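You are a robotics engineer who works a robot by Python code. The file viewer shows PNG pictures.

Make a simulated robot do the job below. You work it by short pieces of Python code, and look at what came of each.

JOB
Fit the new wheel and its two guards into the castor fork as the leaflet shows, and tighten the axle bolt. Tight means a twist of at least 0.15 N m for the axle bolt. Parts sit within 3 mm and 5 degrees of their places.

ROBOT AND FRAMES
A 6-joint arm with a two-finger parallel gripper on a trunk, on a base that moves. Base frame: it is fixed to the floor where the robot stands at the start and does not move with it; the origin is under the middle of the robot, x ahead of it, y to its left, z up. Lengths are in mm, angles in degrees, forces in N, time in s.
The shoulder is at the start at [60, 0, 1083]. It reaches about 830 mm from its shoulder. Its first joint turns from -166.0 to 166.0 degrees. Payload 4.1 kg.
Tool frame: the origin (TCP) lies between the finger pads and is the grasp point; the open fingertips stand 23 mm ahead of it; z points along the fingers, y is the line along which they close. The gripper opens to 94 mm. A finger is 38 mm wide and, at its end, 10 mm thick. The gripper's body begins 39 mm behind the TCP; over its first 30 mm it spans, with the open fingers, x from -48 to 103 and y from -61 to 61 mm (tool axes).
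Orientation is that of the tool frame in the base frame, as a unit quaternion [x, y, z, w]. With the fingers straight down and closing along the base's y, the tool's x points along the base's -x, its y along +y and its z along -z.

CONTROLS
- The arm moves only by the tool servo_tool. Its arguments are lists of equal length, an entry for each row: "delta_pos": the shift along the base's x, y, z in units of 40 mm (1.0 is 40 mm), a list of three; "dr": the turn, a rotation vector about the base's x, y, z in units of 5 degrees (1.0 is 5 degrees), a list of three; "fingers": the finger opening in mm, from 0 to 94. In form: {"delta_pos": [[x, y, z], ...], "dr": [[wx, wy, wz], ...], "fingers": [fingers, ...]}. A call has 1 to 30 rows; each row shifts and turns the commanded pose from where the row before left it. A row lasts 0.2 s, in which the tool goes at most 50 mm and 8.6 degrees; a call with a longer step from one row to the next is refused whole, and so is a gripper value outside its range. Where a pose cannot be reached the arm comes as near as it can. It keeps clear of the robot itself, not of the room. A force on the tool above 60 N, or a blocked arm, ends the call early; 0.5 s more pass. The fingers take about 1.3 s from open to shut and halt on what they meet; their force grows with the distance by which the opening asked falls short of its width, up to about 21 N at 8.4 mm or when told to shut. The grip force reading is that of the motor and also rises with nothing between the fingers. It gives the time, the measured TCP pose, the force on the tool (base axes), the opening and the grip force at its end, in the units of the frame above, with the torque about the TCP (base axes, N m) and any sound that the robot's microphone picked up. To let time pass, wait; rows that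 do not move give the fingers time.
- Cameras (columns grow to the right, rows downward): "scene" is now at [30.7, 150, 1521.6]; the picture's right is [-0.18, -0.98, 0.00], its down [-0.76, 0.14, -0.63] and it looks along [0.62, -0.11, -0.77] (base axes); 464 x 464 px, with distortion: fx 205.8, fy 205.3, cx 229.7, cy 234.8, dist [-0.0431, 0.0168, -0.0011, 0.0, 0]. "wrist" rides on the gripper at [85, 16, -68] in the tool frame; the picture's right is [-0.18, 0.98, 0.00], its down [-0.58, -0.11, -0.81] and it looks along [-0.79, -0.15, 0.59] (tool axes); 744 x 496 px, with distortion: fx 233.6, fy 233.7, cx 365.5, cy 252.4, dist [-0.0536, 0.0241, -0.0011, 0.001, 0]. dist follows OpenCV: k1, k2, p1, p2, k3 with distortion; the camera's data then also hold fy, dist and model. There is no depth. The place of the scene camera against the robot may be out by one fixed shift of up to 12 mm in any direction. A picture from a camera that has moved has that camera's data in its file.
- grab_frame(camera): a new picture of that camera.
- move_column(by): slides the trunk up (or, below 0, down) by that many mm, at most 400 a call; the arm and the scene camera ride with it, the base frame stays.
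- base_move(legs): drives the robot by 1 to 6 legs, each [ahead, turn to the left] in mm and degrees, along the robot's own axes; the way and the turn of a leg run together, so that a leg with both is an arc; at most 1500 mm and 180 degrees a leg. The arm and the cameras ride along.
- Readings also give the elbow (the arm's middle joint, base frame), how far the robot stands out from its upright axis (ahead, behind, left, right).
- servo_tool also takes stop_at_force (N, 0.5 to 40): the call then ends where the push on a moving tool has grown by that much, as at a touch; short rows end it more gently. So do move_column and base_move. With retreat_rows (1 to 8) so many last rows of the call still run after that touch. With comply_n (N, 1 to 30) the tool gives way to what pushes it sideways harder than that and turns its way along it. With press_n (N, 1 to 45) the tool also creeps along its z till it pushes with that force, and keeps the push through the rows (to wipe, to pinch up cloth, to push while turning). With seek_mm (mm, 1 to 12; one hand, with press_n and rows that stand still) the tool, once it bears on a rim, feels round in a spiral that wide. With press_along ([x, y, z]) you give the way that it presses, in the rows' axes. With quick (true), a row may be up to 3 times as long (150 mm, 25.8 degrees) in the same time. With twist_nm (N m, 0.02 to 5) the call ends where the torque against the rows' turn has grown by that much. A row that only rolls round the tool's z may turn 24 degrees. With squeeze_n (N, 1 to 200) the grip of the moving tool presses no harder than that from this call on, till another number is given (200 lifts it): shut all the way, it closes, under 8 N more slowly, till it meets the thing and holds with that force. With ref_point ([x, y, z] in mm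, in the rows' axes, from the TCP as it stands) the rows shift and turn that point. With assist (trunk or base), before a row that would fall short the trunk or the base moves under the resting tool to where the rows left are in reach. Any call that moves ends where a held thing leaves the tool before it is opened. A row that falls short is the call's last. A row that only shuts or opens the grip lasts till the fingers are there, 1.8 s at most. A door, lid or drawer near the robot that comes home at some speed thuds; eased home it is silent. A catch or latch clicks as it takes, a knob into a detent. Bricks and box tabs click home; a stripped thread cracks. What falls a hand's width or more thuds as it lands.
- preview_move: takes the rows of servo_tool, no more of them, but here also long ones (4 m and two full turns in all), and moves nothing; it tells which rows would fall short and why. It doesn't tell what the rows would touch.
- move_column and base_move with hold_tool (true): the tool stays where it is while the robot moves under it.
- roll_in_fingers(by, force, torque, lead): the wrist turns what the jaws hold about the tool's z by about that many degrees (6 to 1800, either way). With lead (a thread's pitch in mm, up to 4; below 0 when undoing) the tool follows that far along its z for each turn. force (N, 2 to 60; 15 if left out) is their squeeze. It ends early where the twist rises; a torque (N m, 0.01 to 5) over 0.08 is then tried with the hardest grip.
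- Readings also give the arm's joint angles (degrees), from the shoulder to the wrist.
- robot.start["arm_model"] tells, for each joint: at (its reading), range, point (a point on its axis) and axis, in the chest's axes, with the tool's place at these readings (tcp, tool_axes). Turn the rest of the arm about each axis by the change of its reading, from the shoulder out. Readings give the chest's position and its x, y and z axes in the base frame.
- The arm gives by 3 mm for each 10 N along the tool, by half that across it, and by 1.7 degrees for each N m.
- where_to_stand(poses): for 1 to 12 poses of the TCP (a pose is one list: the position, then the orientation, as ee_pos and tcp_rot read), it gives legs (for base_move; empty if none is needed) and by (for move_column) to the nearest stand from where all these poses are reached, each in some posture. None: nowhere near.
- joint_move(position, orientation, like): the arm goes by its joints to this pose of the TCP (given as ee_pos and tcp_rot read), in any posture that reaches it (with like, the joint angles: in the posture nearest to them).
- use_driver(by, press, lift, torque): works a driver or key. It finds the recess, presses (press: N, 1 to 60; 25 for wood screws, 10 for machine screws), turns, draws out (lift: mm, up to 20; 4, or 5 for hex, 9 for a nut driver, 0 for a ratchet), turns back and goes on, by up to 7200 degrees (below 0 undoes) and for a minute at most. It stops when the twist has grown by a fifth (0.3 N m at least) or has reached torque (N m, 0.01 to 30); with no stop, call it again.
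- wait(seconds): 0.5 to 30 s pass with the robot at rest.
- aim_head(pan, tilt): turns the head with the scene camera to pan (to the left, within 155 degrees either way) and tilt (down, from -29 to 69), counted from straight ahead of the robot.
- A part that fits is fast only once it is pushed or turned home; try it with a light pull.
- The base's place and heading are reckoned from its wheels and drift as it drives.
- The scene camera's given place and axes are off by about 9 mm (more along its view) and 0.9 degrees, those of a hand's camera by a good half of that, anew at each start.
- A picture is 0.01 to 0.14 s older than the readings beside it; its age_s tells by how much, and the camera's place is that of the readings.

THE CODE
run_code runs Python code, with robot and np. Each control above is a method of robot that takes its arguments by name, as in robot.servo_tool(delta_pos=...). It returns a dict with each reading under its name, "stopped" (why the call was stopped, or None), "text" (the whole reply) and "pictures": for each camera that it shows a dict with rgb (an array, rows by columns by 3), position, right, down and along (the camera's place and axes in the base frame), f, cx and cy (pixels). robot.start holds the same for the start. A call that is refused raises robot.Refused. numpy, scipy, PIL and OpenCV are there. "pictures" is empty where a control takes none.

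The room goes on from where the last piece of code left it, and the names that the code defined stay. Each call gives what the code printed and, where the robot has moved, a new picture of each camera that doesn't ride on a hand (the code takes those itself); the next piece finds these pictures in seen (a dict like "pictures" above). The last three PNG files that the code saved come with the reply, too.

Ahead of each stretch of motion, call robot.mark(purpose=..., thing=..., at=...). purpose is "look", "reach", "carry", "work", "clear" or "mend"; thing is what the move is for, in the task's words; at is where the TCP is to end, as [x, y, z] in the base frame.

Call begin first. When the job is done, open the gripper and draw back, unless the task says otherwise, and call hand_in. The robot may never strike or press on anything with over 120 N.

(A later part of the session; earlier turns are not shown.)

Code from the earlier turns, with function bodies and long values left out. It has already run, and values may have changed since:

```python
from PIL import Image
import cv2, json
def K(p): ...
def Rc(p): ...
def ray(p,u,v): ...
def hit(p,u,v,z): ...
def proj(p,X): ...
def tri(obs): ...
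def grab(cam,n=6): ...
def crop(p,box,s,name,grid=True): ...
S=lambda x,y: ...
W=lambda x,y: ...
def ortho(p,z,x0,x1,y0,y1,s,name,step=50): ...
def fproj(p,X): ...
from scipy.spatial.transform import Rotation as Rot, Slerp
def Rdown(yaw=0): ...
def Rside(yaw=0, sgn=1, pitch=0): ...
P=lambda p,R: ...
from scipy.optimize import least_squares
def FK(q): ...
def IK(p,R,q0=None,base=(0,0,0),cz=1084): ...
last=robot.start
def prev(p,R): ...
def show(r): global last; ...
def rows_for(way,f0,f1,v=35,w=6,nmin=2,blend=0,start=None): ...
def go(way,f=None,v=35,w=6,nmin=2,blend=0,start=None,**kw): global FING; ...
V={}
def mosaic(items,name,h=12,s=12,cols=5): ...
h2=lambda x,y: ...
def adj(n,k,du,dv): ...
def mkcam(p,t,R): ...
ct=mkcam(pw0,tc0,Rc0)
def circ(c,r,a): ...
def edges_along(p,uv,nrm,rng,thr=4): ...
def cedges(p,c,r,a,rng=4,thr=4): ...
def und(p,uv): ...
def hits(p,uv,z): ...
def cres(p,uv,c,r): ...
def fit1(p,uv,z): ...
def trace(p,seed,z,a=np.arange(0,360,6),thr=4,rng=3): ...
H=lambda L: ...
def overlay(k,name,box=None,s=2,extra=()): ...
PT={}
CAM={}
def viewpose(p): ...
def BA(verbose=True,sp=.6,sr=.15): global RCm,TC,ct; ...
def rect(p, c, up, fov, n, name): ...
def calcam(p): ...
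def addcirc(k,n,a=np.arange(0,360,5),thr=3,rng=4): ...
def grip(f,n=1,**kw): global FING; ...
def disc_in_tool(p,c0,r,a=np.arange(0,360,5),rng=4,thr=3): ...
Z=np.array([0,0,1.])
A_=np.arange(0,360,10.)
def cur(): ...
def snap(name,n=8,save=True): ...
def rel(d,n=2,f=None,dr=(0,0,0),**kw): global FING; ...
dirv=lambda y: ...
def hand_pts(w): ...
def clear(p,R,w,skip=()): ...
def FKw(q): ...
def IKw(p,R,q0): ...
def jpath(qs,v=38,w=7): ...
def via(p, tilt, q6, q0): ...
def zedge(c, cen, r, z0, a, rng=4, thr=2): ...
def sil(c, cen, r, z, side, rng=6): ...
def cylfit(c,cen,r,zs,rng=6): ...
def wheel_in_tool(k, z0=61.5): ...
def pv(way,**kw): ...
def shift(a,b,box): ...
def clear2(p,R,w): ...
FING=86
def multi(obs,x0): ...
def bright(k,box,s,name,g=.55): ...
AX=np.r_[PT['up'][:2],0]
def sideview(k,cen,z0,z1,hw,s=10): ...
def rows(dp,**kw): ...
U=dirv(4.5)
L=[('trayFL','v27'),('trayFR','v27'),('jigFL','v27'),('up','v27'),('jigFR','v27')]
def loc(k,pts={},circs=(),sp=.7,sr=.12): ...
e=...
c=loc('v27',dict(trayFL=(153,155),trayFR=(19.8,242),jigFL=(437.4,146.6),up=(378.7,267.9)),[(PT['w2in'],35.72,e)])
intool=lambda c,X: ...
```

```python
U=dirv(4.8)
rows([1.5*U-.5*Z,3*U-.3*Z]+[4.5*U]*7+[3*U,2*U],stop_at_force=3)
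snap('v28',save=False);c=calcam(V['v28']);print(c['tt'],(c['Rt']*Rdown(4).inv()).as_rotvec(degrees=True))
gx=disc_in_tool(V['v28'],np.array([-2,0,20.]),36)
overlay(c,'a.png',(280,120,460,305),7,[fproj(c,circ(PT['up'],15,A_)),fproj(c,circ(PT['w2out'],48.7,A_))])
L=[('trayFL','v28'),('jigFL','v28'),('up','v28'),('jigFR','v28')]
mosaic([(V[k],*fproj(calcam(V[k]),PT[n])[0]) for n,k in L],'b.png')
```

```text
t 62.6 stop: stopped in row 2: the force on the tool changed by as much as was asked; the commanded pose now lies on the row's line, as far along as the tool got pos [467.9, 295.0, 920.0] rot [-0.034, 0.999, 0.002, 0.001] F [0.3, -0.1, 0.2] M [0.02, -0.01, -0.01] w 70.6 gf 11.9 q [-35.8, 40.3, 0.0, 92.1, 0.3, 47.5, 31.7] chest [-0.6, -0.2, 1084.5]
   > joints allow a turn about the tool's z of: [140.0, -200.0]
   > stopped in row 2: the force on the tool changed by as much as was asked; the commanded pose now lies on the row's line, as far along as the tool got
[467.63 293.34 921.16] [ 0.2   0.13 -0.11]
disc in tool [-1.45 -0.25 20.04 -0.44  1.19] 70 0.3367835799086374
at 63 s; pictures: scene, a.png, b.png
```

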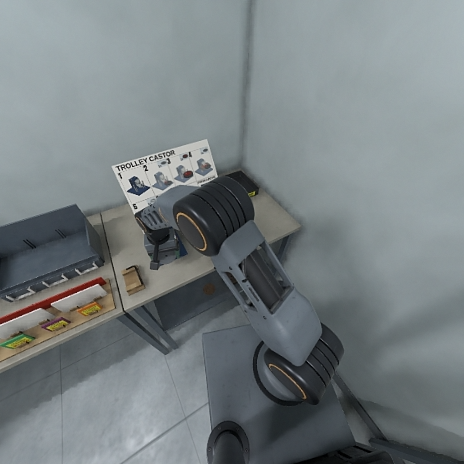

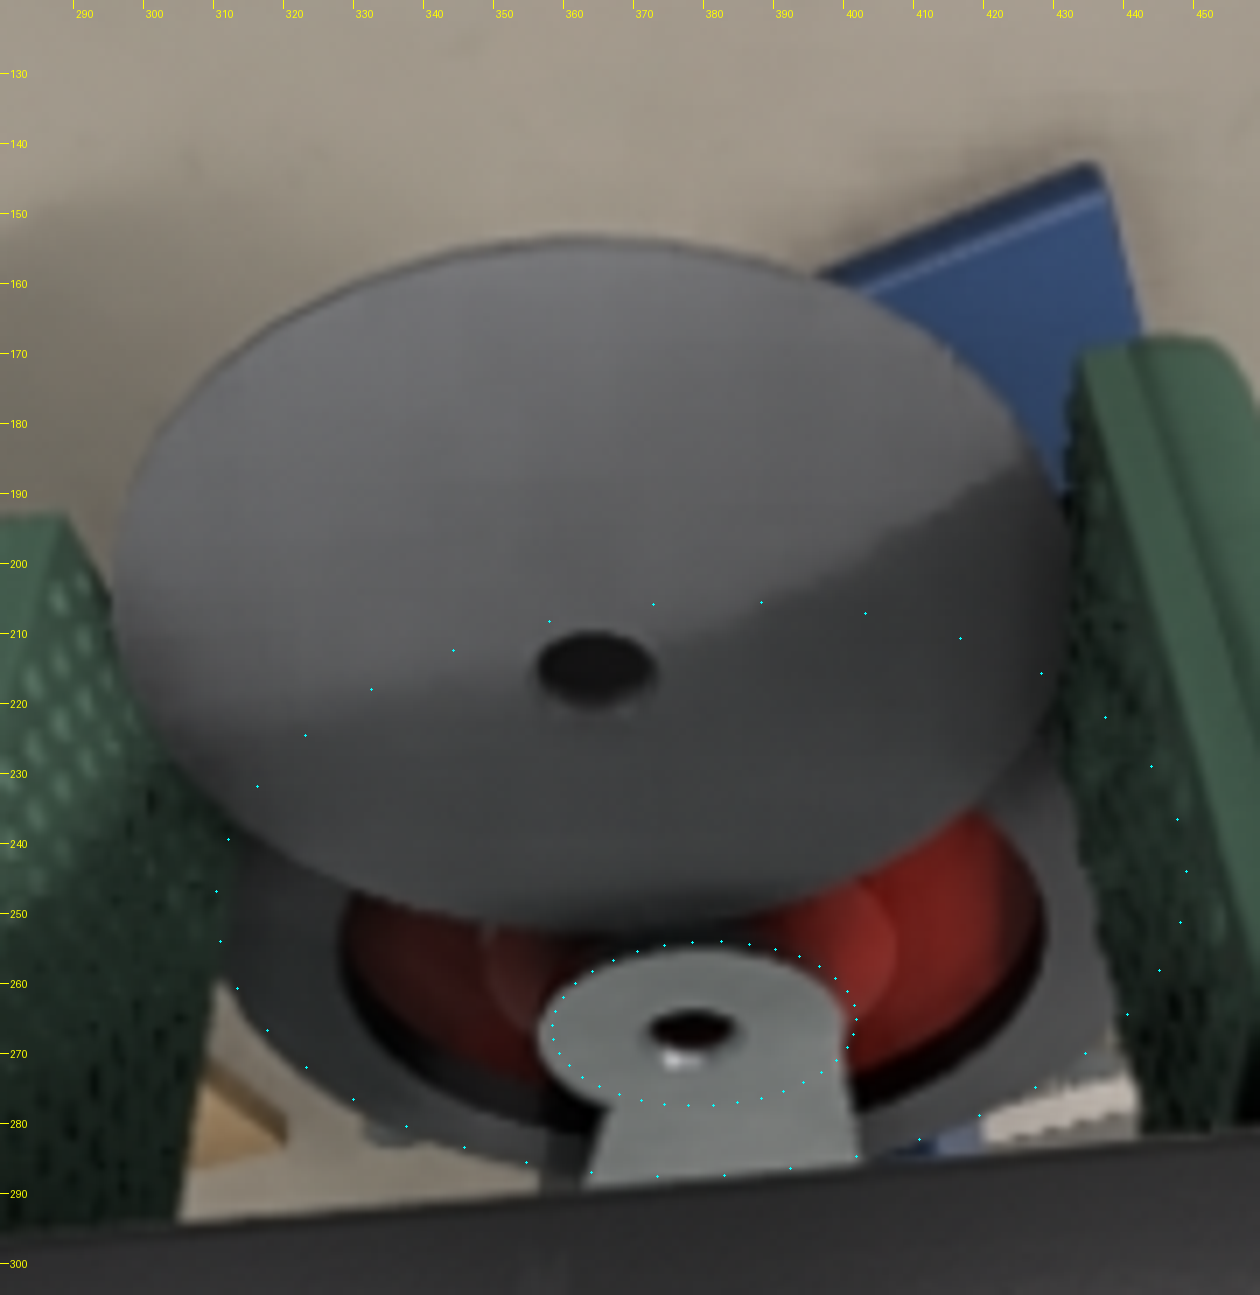

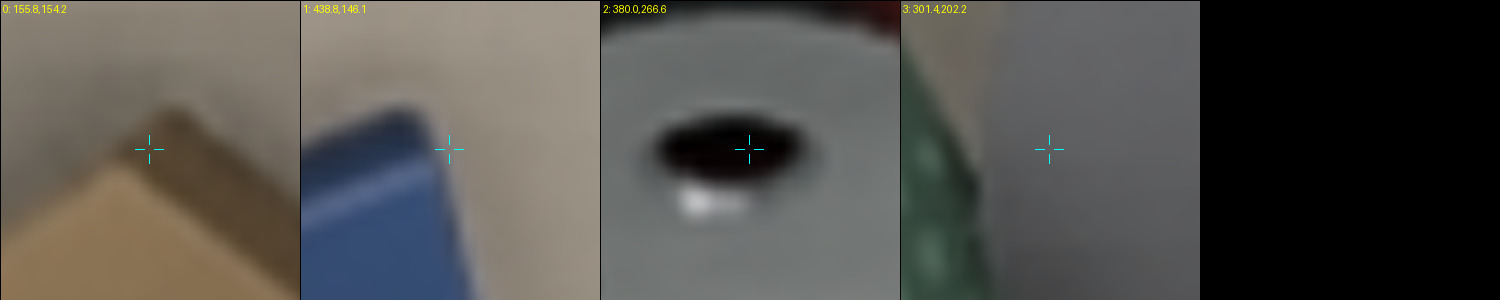

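```python
snap('v28',n=40,save=False);c=dict(CAM['v27']);c['rgb']=V['v28']['rgb']
p=dict(c);p['rgb']=np.clip(255*(c['rgb']/110.)**.7,0,255).astype(np.uint8)
crop(p,(345,235,415,285),20,'a.png')
ctl=mkcam(p,TC,RCm)
overlay(p,'b.png',(345,235,415,285),20,[fproj(c,circ(PT['up']-3.5*Z,15,np.arange(100,261,10.))),fproj(ctl,circ([-1.5,-.2,20.8],36,np.arange(140,220,2.)))])
Image.fromarray(np.hstack([np.array(crop(p,(290,210,340,270),14,'c.png')),np.array(crop(p,(405,195,455,255),14,'c.png'))])).save('c.png')
print(shift('v27','v28',(322,255,350,280)),shift('v27','v28',(405,245,432,280)),shift('v27','v28',(365,258,395,275)))
```

```text
[ 0.02 -0.02] [-0.02  0.01] [-0.08 -0.07]
at 63 s; pictures: a.png, b.png, c.png
```

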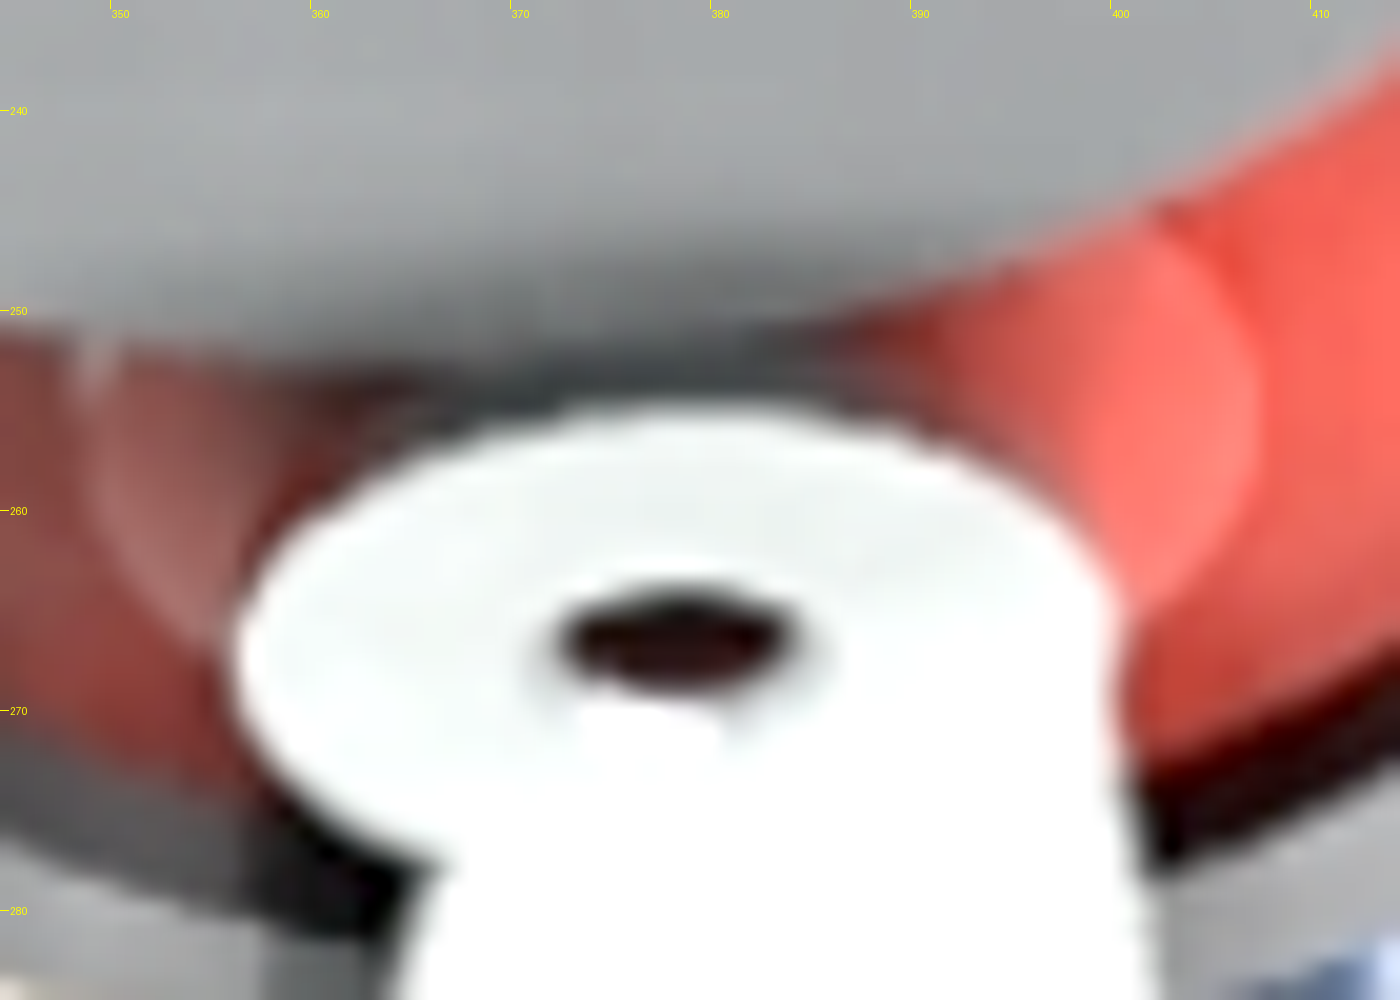

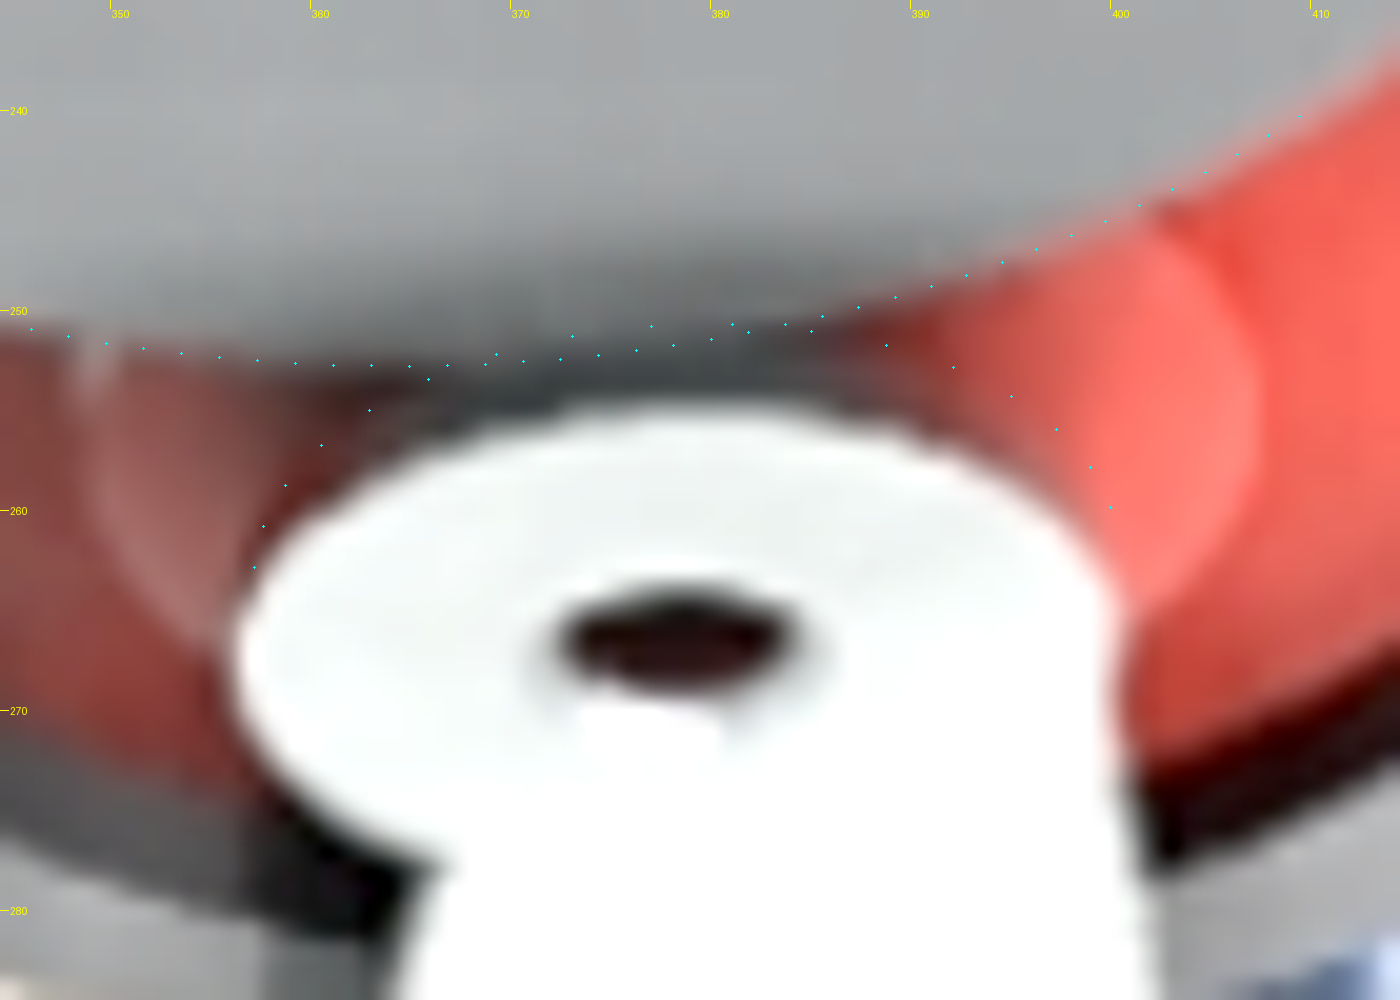

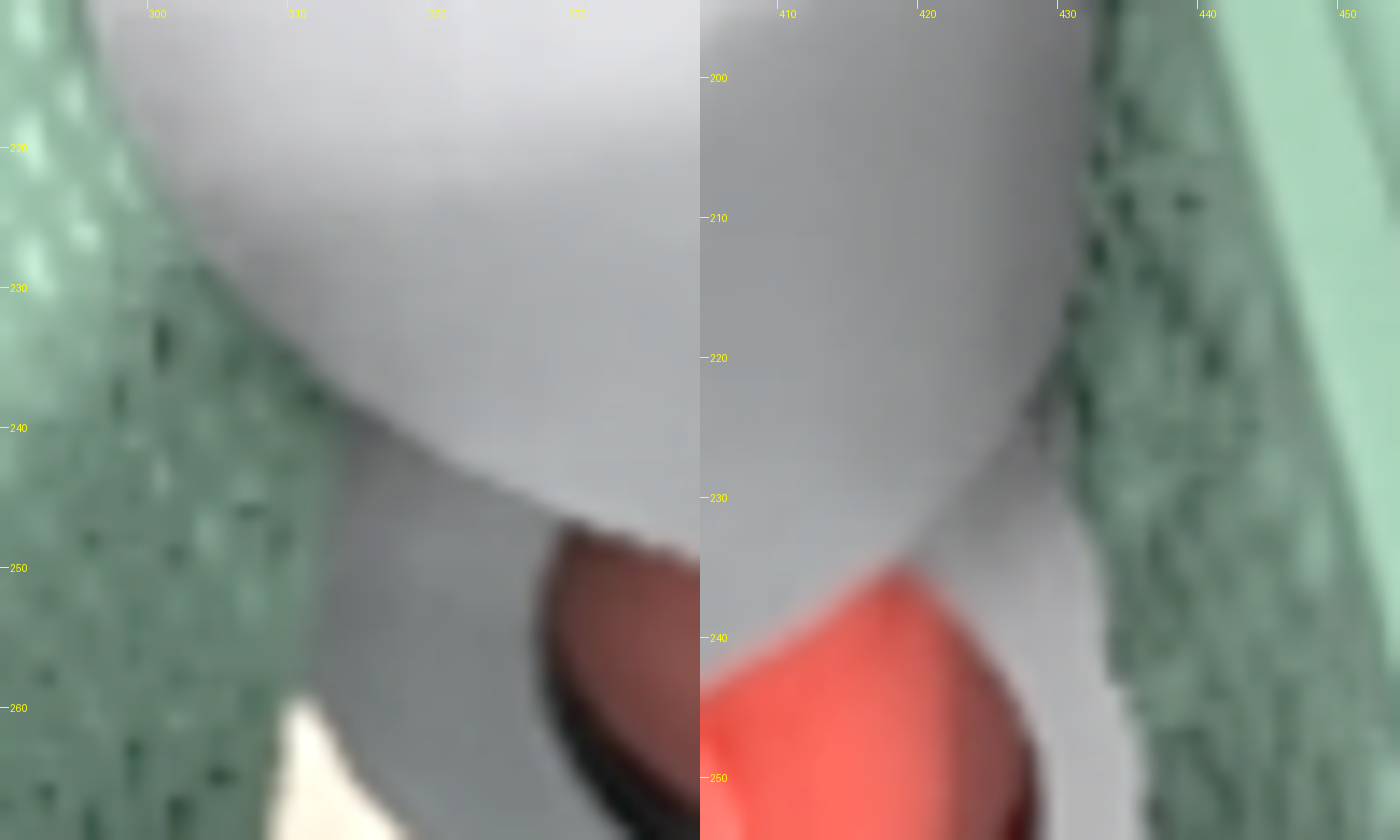

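```python
it=[]
for k in('v2','v22','v23','v11','v21'):
    w_=V[k]['w'];uv=fproj(ct,[[17.95,-w_/2-.4*(93.8-w_)/60,23],[17.95,w_/2+.4*(93.8-w_)/60,23]]);it+=[(V[k],*uv[0]),(V[k],*uv[1])];print(k,w_,uv.ravel())
mosaic(it[0::2]+it[1::2],'a.png',h=8,s=18)
# finger travel by template shift on the near tip faces
def rectx(k,x0,y0,y1,z0,z1,s=10):
    c=mkcam(V[k],TC,RCm);Y,Zz=np.meshgrid(np.arange(y0,y1,1/s),np.arange(z0,z1,1/s));uv=fproj(c,np.stack([0*Y+x0,Y,Zz],-1).reshape(-1,3)).reshape(*Y.shape,2).astype(np.float32)
    return cv2.remap(c['rgb'],uv[...,0],uv[...,1],cv2.INTER_CUBIC)
ims=[]
for k in('v1','v22','v23','v12','v21'):
    w_=V[k]['w']/2;a=rectx(k,17.95,-w_-14,-w_+6.05,14,28,16)[:,:320];b=rectx(k,17.95,w_-6,w_+14.05,14,28,16)[:,:320]
    a=(255*(a/255.)**.7).astype(np.uint8);b=(255*(b/255.)**.7).astype(np.uint8)
    a[::4,224]=255;b[::4,96]=255;a[144,::4]=255;b[144,::4]=255;ims.append(np.vstack([a,b]))
Image.fromarray(np.hstack(ims)).save('b.png')
```

```text
v2 93.8 [267.2  196.01 458.77 165.97]
v22 86.0 [274.06 194.86 450.01 167.27]
v23 79.5 [279.85 193.9  442.75 168.34]
v11 34.5 [321.58 187.05 393.89 175.68]
v21 34.0 [322.06 186.97 393.36 175.76]
at 63 s; pictures: a.png, b.png
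```

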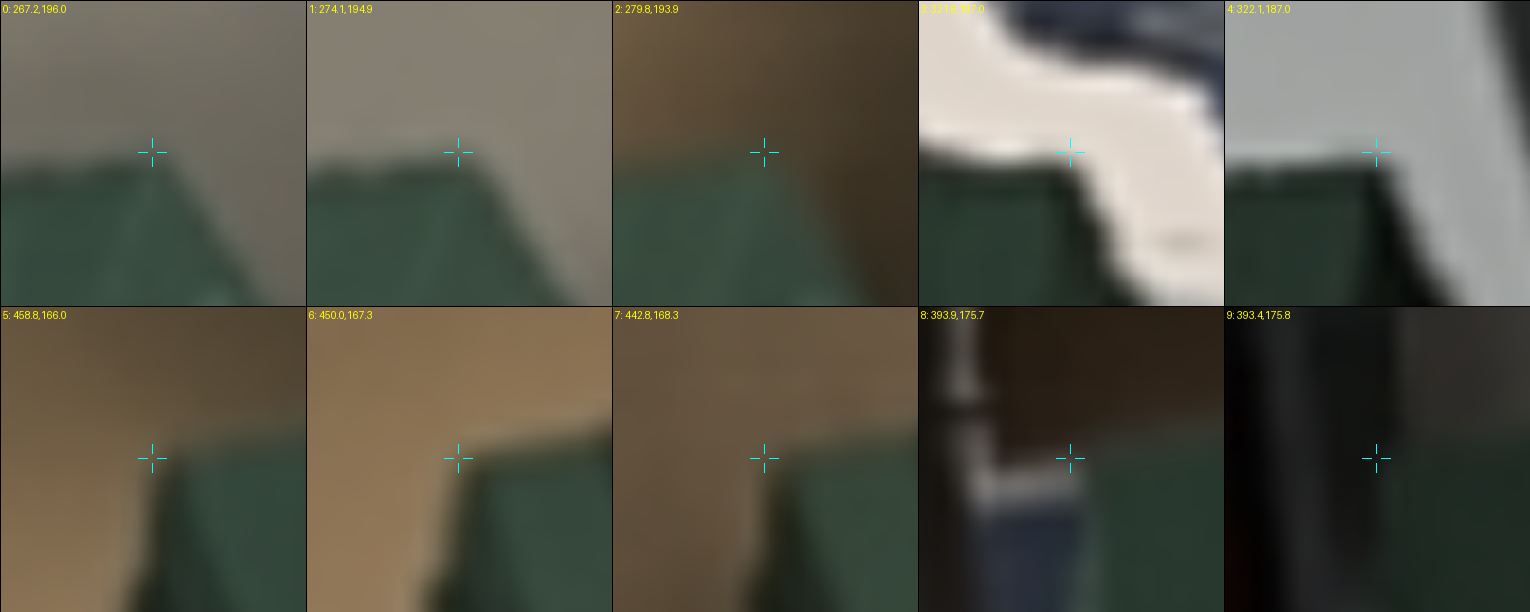

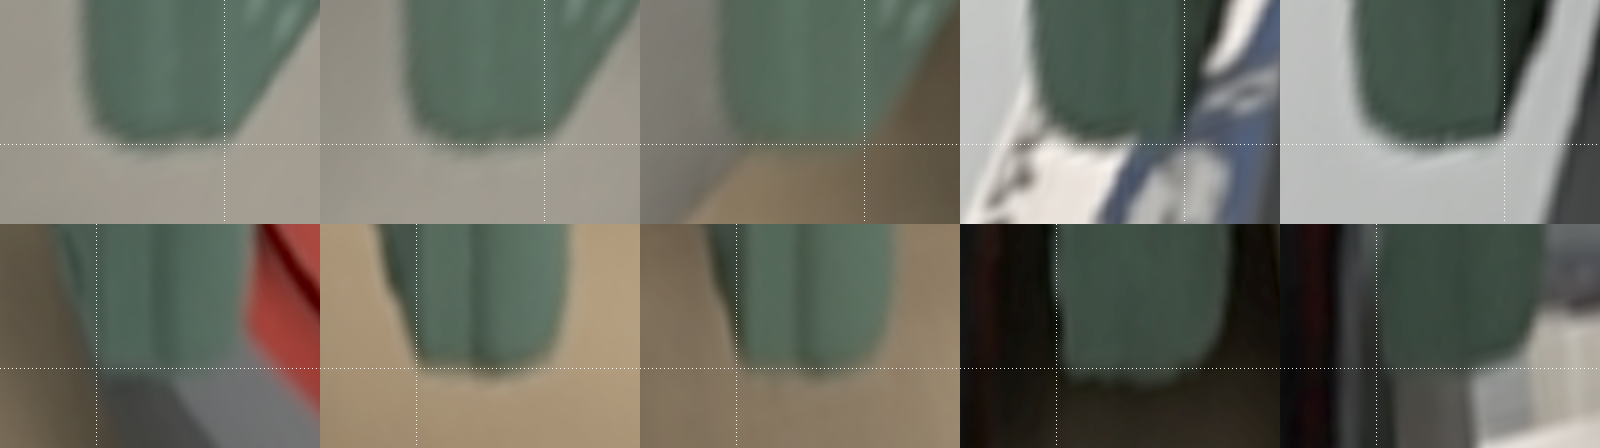

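```python
rows([.2*U+.9*Z,.5*U+.5*Z]+[1.5*U]*2+[2*U]*6+[1.3*U],stop_at_force=3)
snap('v29',save=False);c=calcam(V['v29']);print(c['tt'],(c['Rt']*Rdown(4).inv()).as_rotvec(degrees=True))
gx=disc_in_tool(V['v29'],np.array([-2,0,20.]),36,a=np.r_[np.arange(-150,151,5)],rng=6)
overlay(c,'a.png',(280,120,460,305),7,[fproj(c,circ(PT['up'],15,A_)),fproj(c,circ(PT['w2out'],48.7,A_))])
L=[('trayFL','v29'),('jigFL','v29'),('up','v29')]
mosaic([(V[k],*fproj(calcam(V[k]),PT[n])[0]) for n,k in L],'b.png')
```

```text
t 64.3 stop: stopped in row 6: the force on the tool changed by as much as was asked; the commanded pose now lies on the row's line, as far along as the tool got pos [470.6, 294.4, 920.3] rot [-0.034, 0.999, 0.001, 0.0] F [-0.5, 0.0, 0.1] M [0.0, 0.01, 0.01] w 70.6 gf 12.2 q [-35.6, 40.6, 0.0, 91.3, 0.2, 48.0, 31.6] chest [-0.6, -0.2, 1084.5]
   > joints allow a turn about the tool's z of: [140.0, -200.0]
   > stopped in row 6: the force on the tool changed by as much as was asked; the commanded pose now lies on the row's line, as far along as the tool got
[471.29 293.3  920.76] [ 0.07  0.16 -0.17]
disc in tool [-1.48 -0.28 20.   -0.55  1.36] 61 0.470662086217048
at 64 s; pictures: scene, a.png, b.png
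```

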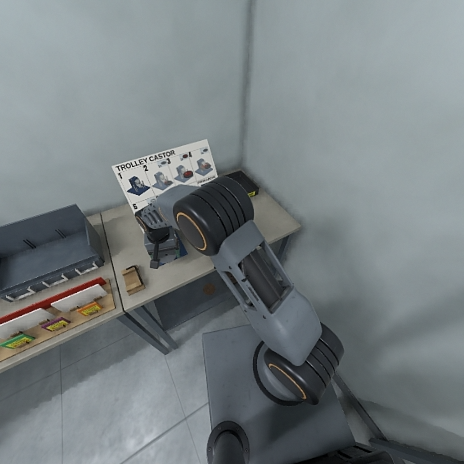

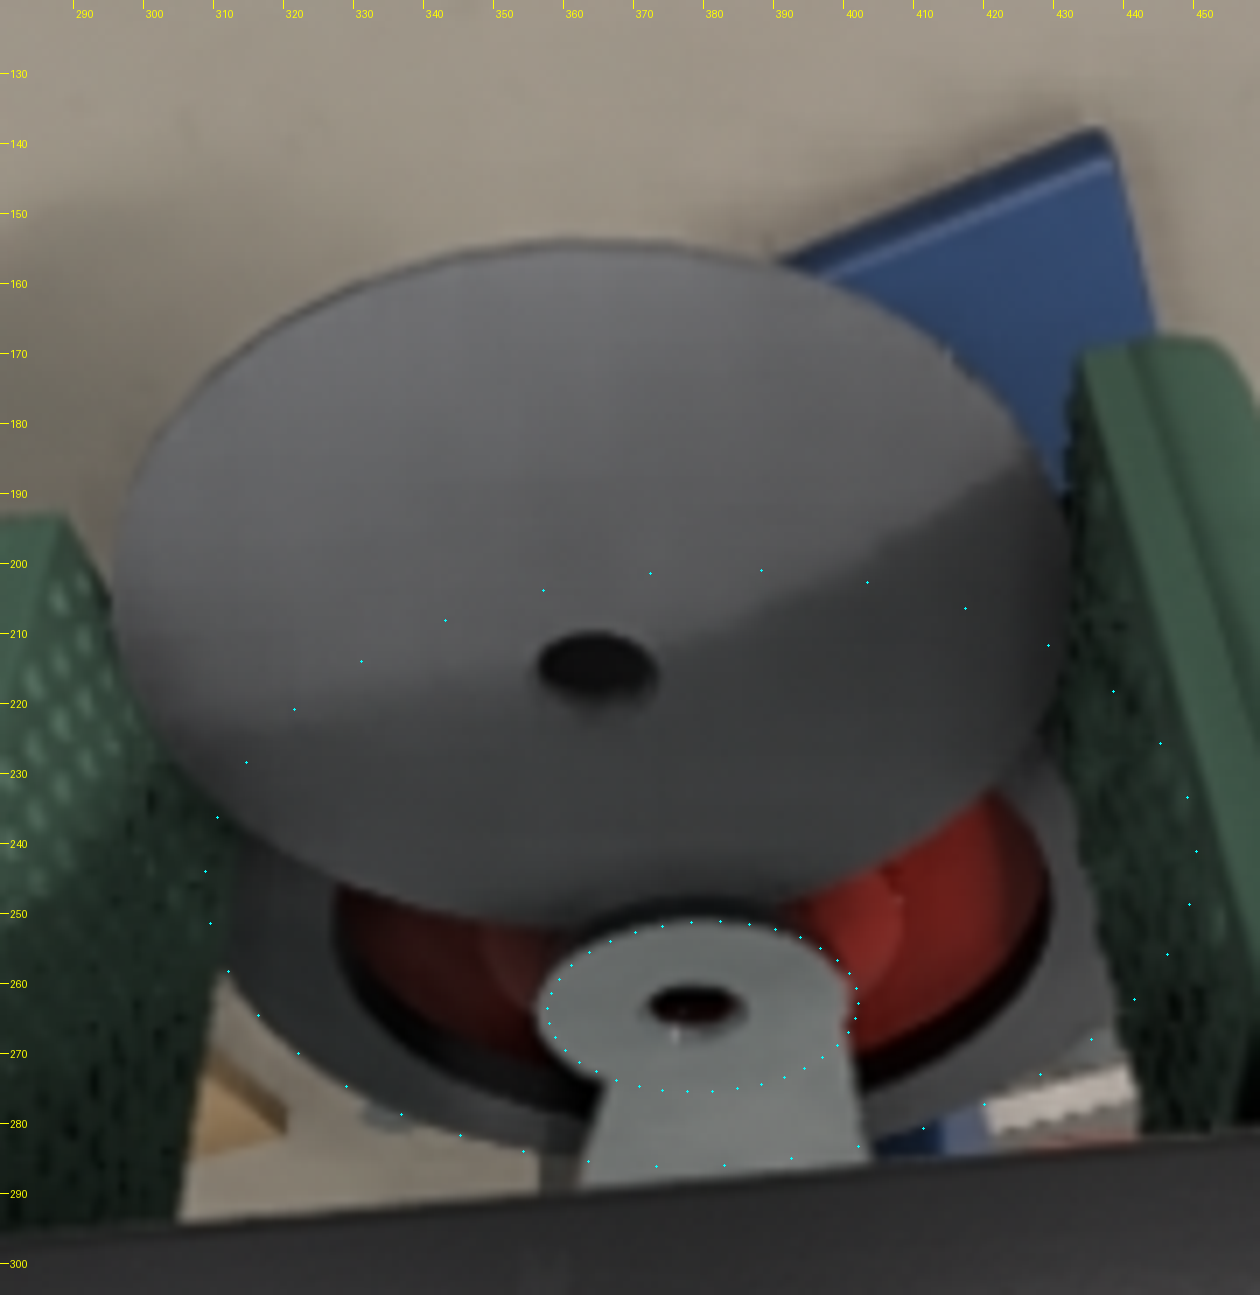

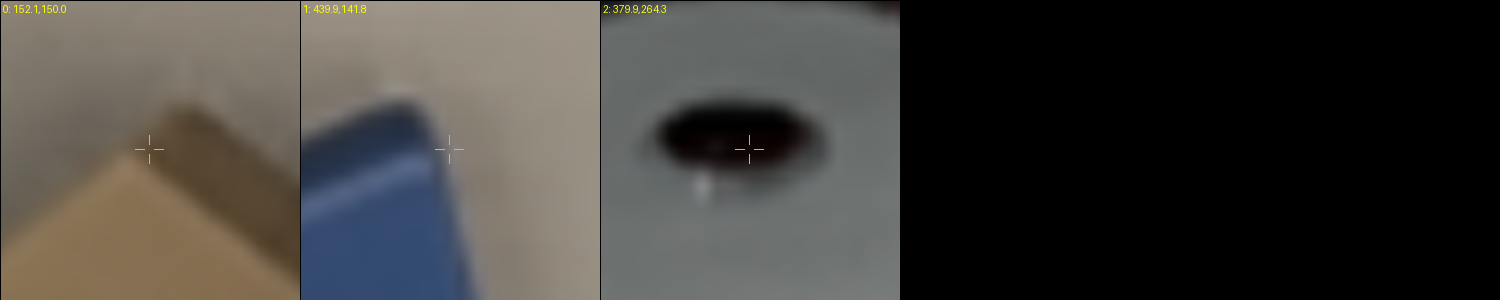

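```python
e=trace(c,fproj(c,circ(PT['w2in'],35.7,A_))+[-1,0],895.6,a=np.r_[np.arange(36,115,3),np.arange(265,325,3)],thr=1.5,rng=2)
c=loc('v29',dict(trayFL=(150.3,150),jigFL=(438.4,142.1),up=(378.8,264.2)),[(PT['w2in'],35.72,e)])
print(intool(c,PT['up']),intool(c,PT['w2in']))
print(shift('v28','v29',(322,255,350,280)),shift('v28','v29',(405,250,432,280)),shift('v28','v29',(365,258,395,275)))
```

```text
circle [518.22 297.43 895.6 ] 35.65 47 0.1
loc v29 [471.27 293.82 920.91] +- [0.24 0.13 0.14] cost 3.2
[-46.48   1.4   17.06] [-47.57   0.93  25.23]
[ 0.24 -2.57] [ 0.3  -2.42] [ 0.15 -3.46]
at 64 s; pictures: none, as the robot has not moved
```

```python
U=dirv(6.5)
rows([.2*U+.9*Z,.5*U+.5*Z]+[1.5*U]*2+[2*U]*4+[1.3*U],stop_at_force=3)
snap('v30',save=False);c=calcam(V['v30']);print(c['tt'],(c['Rt']*Rdown(4).inv()).as_rotvec(degrees=True))
gx=disc_in_tool(V['v30'],np.array([-2,0,20.]),36,a=np.r_[np.arange(-140,141,5)],rng=6)
overlay(c,'a.png',(280,100,460,305),6,[fproj(c,circ(PT['up'],15,A_)),fproj(c,circ(PT['w2out'],48.7,A_))])
L=[('trayFL','v30'),('jigFL','v30'),('up','v30')]
mosaic([(V[k],*fproj(calcam(V[k]),PT[n])[0]) for n,k in L],'b.png')
```

```text
t 66.8 stop: stopped in row 9: the force on the tool changed by as much as was asked; the commanded pose now lies on the row's line, as far along as the tool got pos [482.0, 296.0, 922.0] rot [-0.034, 0.999, 0.001, 0.001] F [0.9, 0.7, 0.5] M [0.0, -0.02, 0.01] w 70.6 gf 12.6 q [-35.0, 42.1, 0.0, 88.4, 0.2, 49.4, 31.0] chest [-0.5, -0.2, 1084.5]
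   > joints allow a turn about the tool's z of: [140.0, -200.0]
   > stopped in row 9: the force on the tool changed by as much as was asked; the commanded pose now lies on the row's line, as far along as the tool got
[482.68 295.24 922.13] [ 0.19  0.09 -0.1 ]
disc in tool [-1.23  0.2  19.48 -0.44  5.81] 57 0.6380711413508695
at 67 s; pictures: scene, a.png, b.png
```

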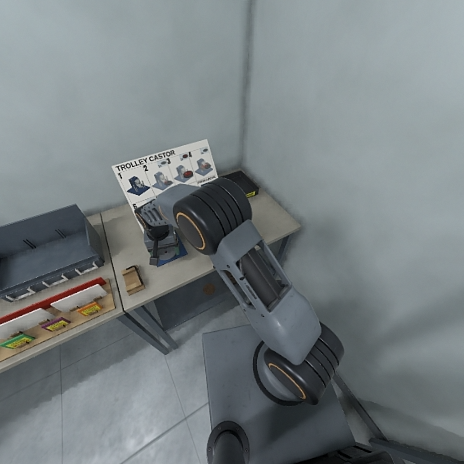

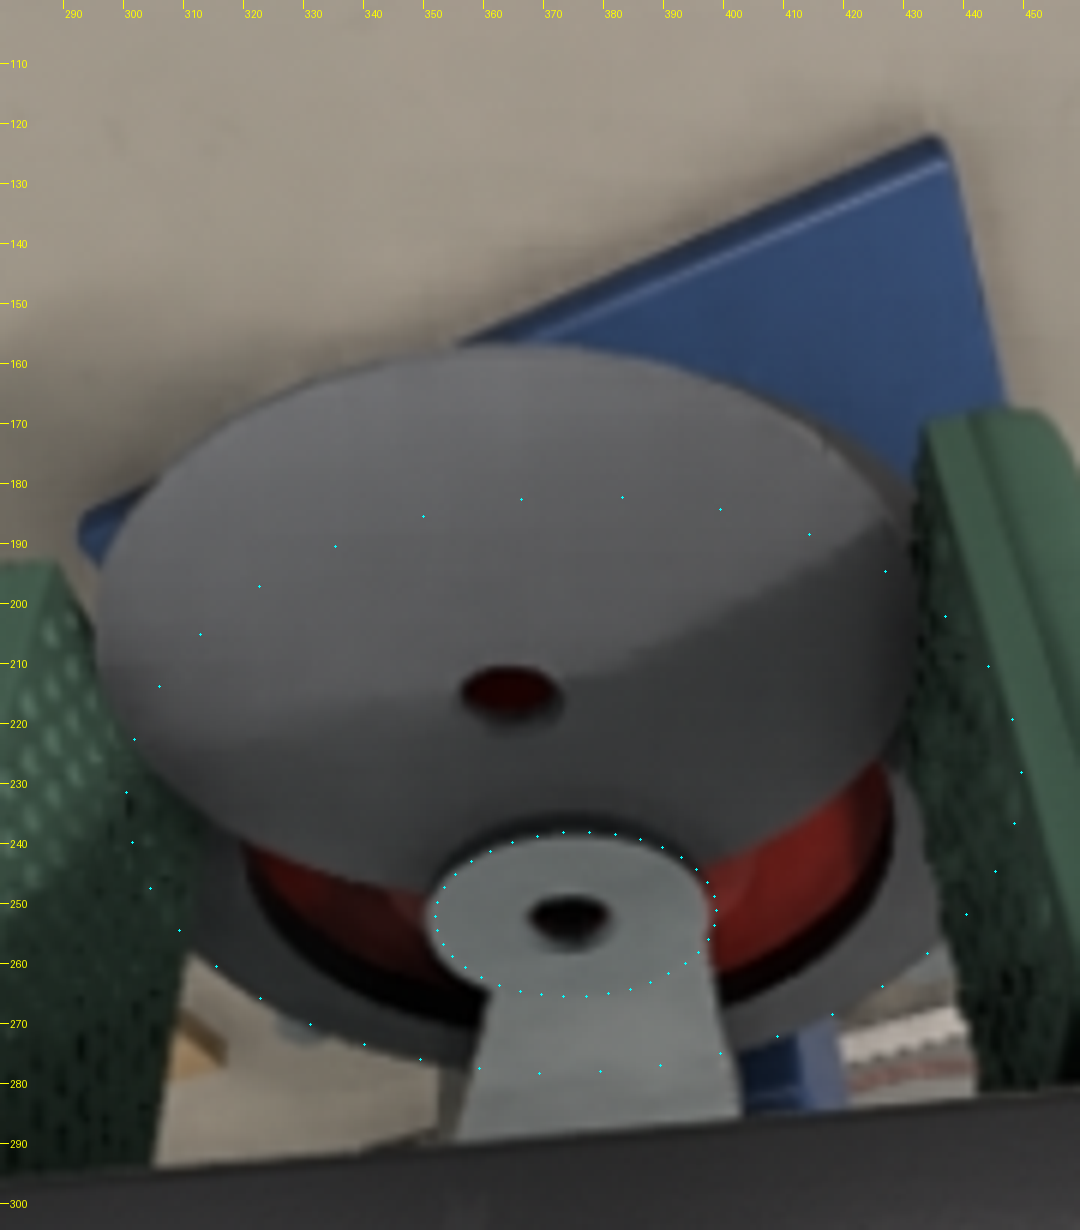

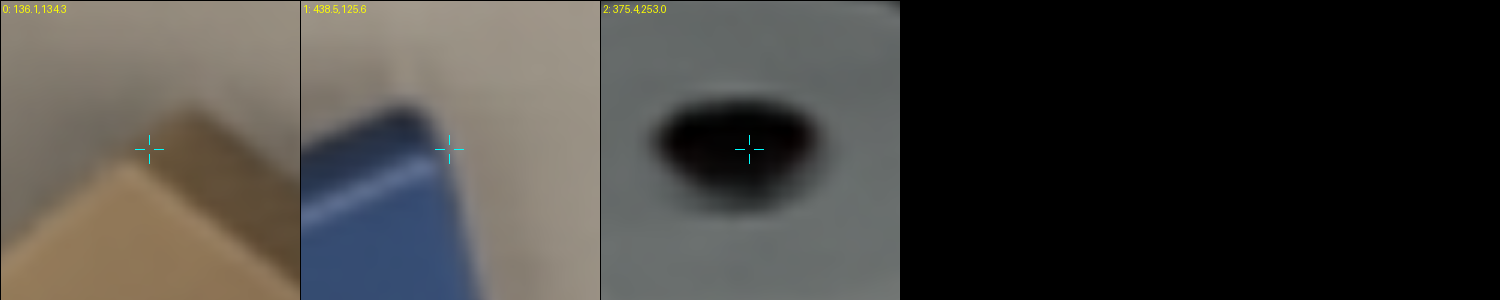

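```python
robot.mark(purpose='mend',thing='second guard',at=[478,295,921.5])
grip(77);snap('v31',save=False);c=calcam(V['v31'])
gx=disc_in_tool(V['v31'],np.array([-1.5,0,24.]),36,a=np.r_[np.arange(-140,141,5)],rng=5)
e=trace(c,fproj(c,circ(PT['w2in'],35.7,A_))+[-1,0],895.6,a=np.r_[np.arange(36,100,3),np.arange(270,325,3)],thr=1.5,rng=2)
print(shift('v30','v31',(360,242,390,262)),shift('v30','v31',(125,122,150,145)))
c=loc('v31',dict(trayFL=(134.2,134.7),jigFL=(437.6,126.1),up=(374.5,253.4)),[(PT['w2in'],35.72,e)])
print(intool(c,PT['up']),intool(c,PT['w2in']))
crop(V['v31'],(270,120,470,305),7,'a.png')
```

```text
t 67.5 stop: None pos [483.2, 296.8, 922.8] rot [-0.034, 0.999, 0.001, 0.001] F [-0.9, -0.4, 0.2] M [-0.01, -0.03, 0.04] w 76.5 gf 0.0 q [-35.0, 42.1, 0.0, 88.4, 0.2, 49.5, 31.0] chest [-0.6, -0.2, 1084.5]
   > mean force: [0.04, -0.25, -0.52]
   > joints allow a turn about the tool's z of: [140.0, -200.0]
disc in tool [-1.12 -0.26 24.83  0.14 -3.01] 57 0.4391572886177803
  circle [518.29 299.07 895.6 ] 35.48 41 0.08
[-0.5  -1.25] [ 0.4 -0.6]
loc v31 [482.7  295.91 922.46] +- [0.25 0.12 0.13] cost 11.3
[-34.91   0.06  18.67] [-35.99  -0.42  26.84]
at 68 s; pictures: scene, a.png
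```

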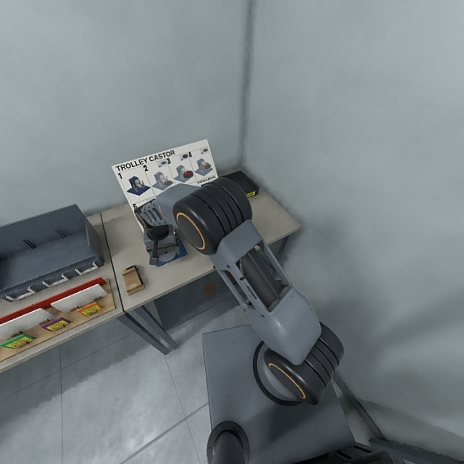

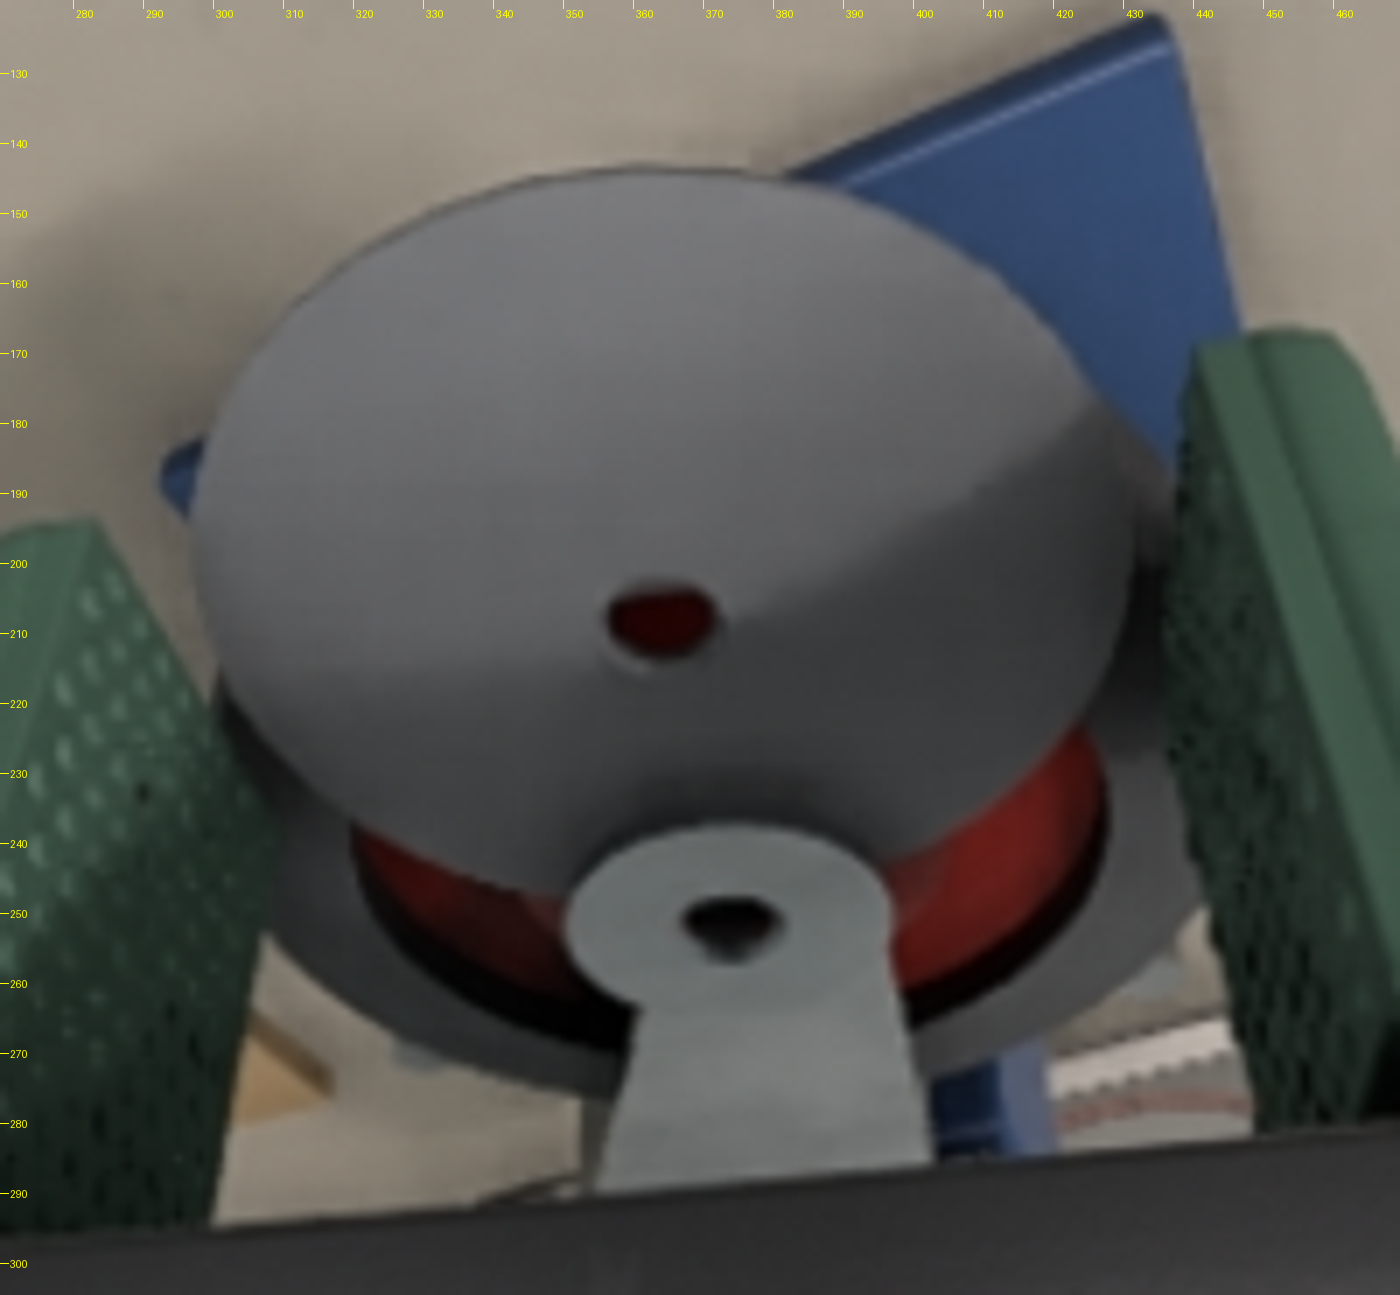

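```python
U=dirv(4)
rows([-3*U,-4*U-.3*Z,-4*U-.8*Z,-2.5*U-.8*Z])
snap('v32',save=False);c=calcam(V['v32']);print(cur()[0])
gx=disc_in_tool(V['v32'],np.array([-14,0,23.]),36,a=np.r_[np.arange(-140,141,5)],rng=5)
crop(V['v32'],(270,140,470,305),6,'a.png')
```

```text
t 68.7 stop: None pos [470.3, 295.4, 918.5] rot [-0.034, 0.999, 0.001, 0.001] F [0.7, 0.2, -0.1] M [0.03, 0.02, 0.05] w 76.5 gf 0.0 q [-35.7, 40.5, 0.0, 91.7, 0.2, 47.7, 31.7] chest [-0.5, -0.1, 1084.5]
   > joints allow a turn about the tool's z of: [140.0, -200.0]
[469.46 294.26 920.46]
disc in tool [-14.4    0.7   22.19   0.42  -2.38] 56 0.5015137094901726
at 69 s; pictures: scene, a.png
```

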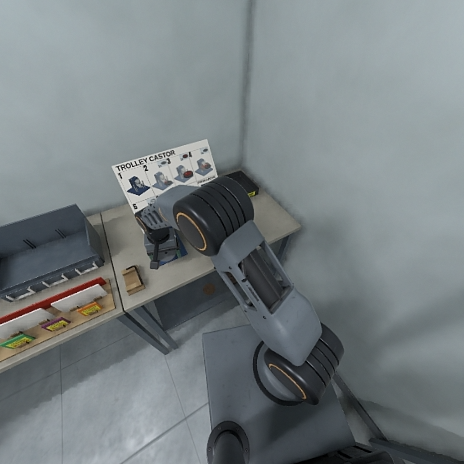

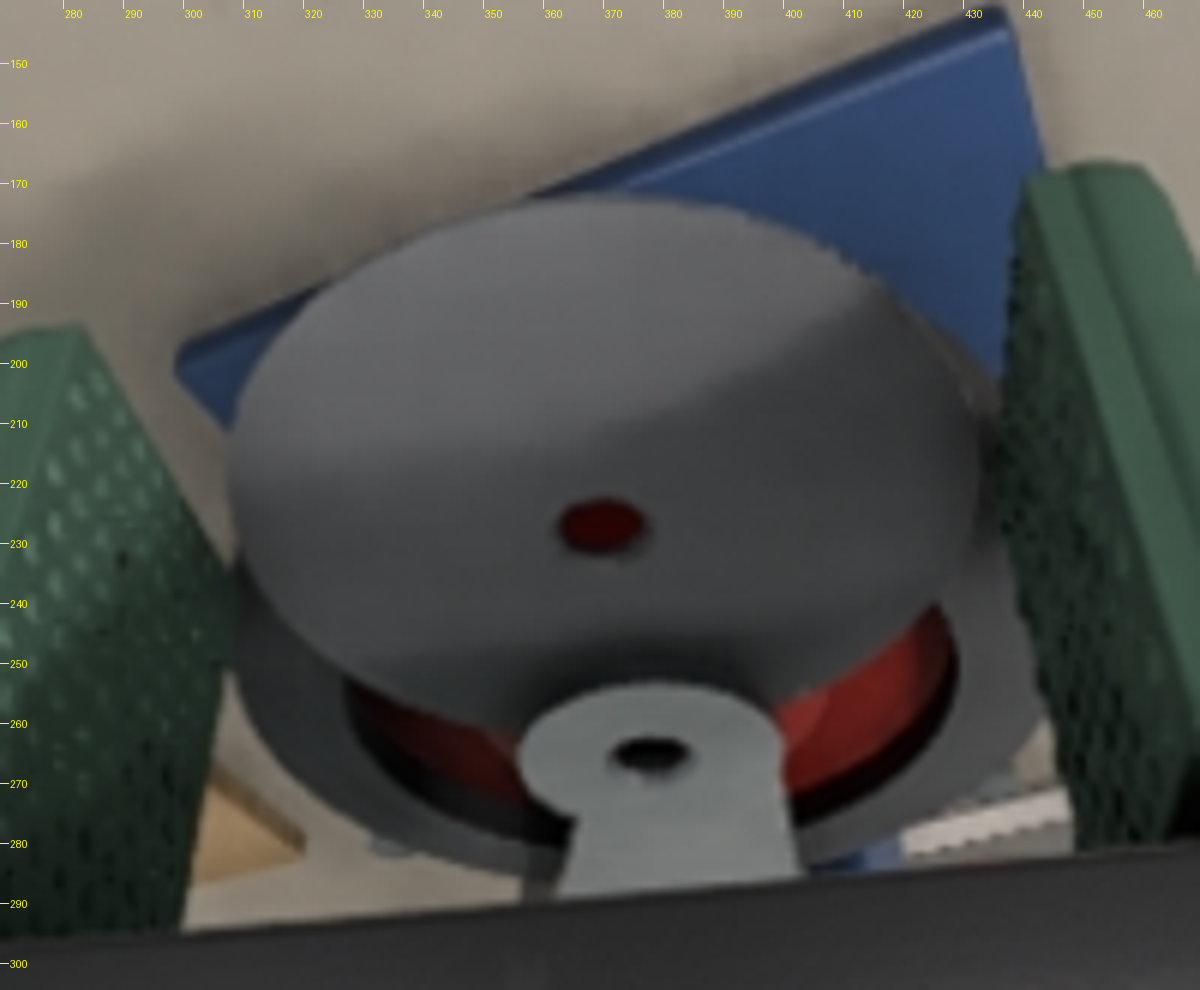

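```python
rows([[0,.5,.9]])
grip(0,squeeze_n=7)
snap('v33',save=False);gx=disc_in_tool(V['v33'],np.array([-14,0,22.6]),36,a=np.r_[np.arange(-140,141,5)],rng=4)
if 69<last['grip_width']<73:
    robot.mark(purpose='carry',thing='second guard',at=(AX-14*U+922*Z).tolist())
    U=dirv(5)
    rows([.5*U+.9*Z,1.5*U+.2*Z,2.5*U]+[3.2*U]*7+[2*U,1.3*U],stop_at_force=3)
    snap('v34',save=False);c=calcam(V['v34']);print(cur()[0])
    gx=disc_in_tool(V['v34'],np.array([-14,0,22.6]),36,a=np.r_[np.arange(-140,141,5)],rng=4)
    overlay(c,'a.png',(280,100,460,305),6,[fproj(c,circ(PT['up'],15,A_)),fproj(c,circ(PT['w2out'],48.7,A_))])
    mosaic([(V['v34'],*fproj(c,PT[n])[0]) for n in('trayFL','jigFL','jigFR','up')],'b.png')
```

```text
t 69.1 stop: None pos [469.5, 295.8, 920.9] rot [-0.034, 0.999, 0.001, 0.001] F [0.7, 0.5, 0.1] M [-0.03, 0.0, 0.01] w 76.5 gf 0.1 q [-35.8, 40.4, 0.0, 91.8, 0.2, 47.7, 31.8] chest [-0.7, -0.2, 1084.5]
   > joints allow a turn about the tool's z of: [140.0, -200.0]
t 70.0 stop: None pos [469.8, 294.8, 921.2] rot [-0.034, 0.999, 0.001, 0.001] F [0.3, 0.4, -0.1] M [-0.01, 0.02, -0.03] w 70.9 gf 5.5 q [-35.8, 40.5, 0.0, 91.7, 0.2, 47.8, 31.8] chest [-0.6, -0.2, 1084.5]
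   > mean force: [0.03, -0.16, 0.24]
   > joints allow a turn about the tool's z of: [140.0, -200.0]
disc in tool [-13.33   0.8   21.51   0.83  -0.72] 57 0.5893729403202826
t 72.7 stop: None pos [498.3, 298.9, 921.3] rot [-0.034, 0.999, 0.001, 0.0] F [-0.6, 0.2, 0.0] M [-0.01, -0.01, 0.0] w 70.8 gf 6.1 q [-34.2, 44.4, 0.0, 84.2, 0.2, 51.4, 30.2] chest [-0.5, -0.1, 1084.5]
   > joints allow a turn about the tool's z of: [140.0, -200.0]
[498.68 298.86 921.34]
disc in tool [-15.17  -0.11  23.3    0.18  -0.6 ] 57 0.4352971468103475
at 73 s; pictures: scene, a.png, b.png
```

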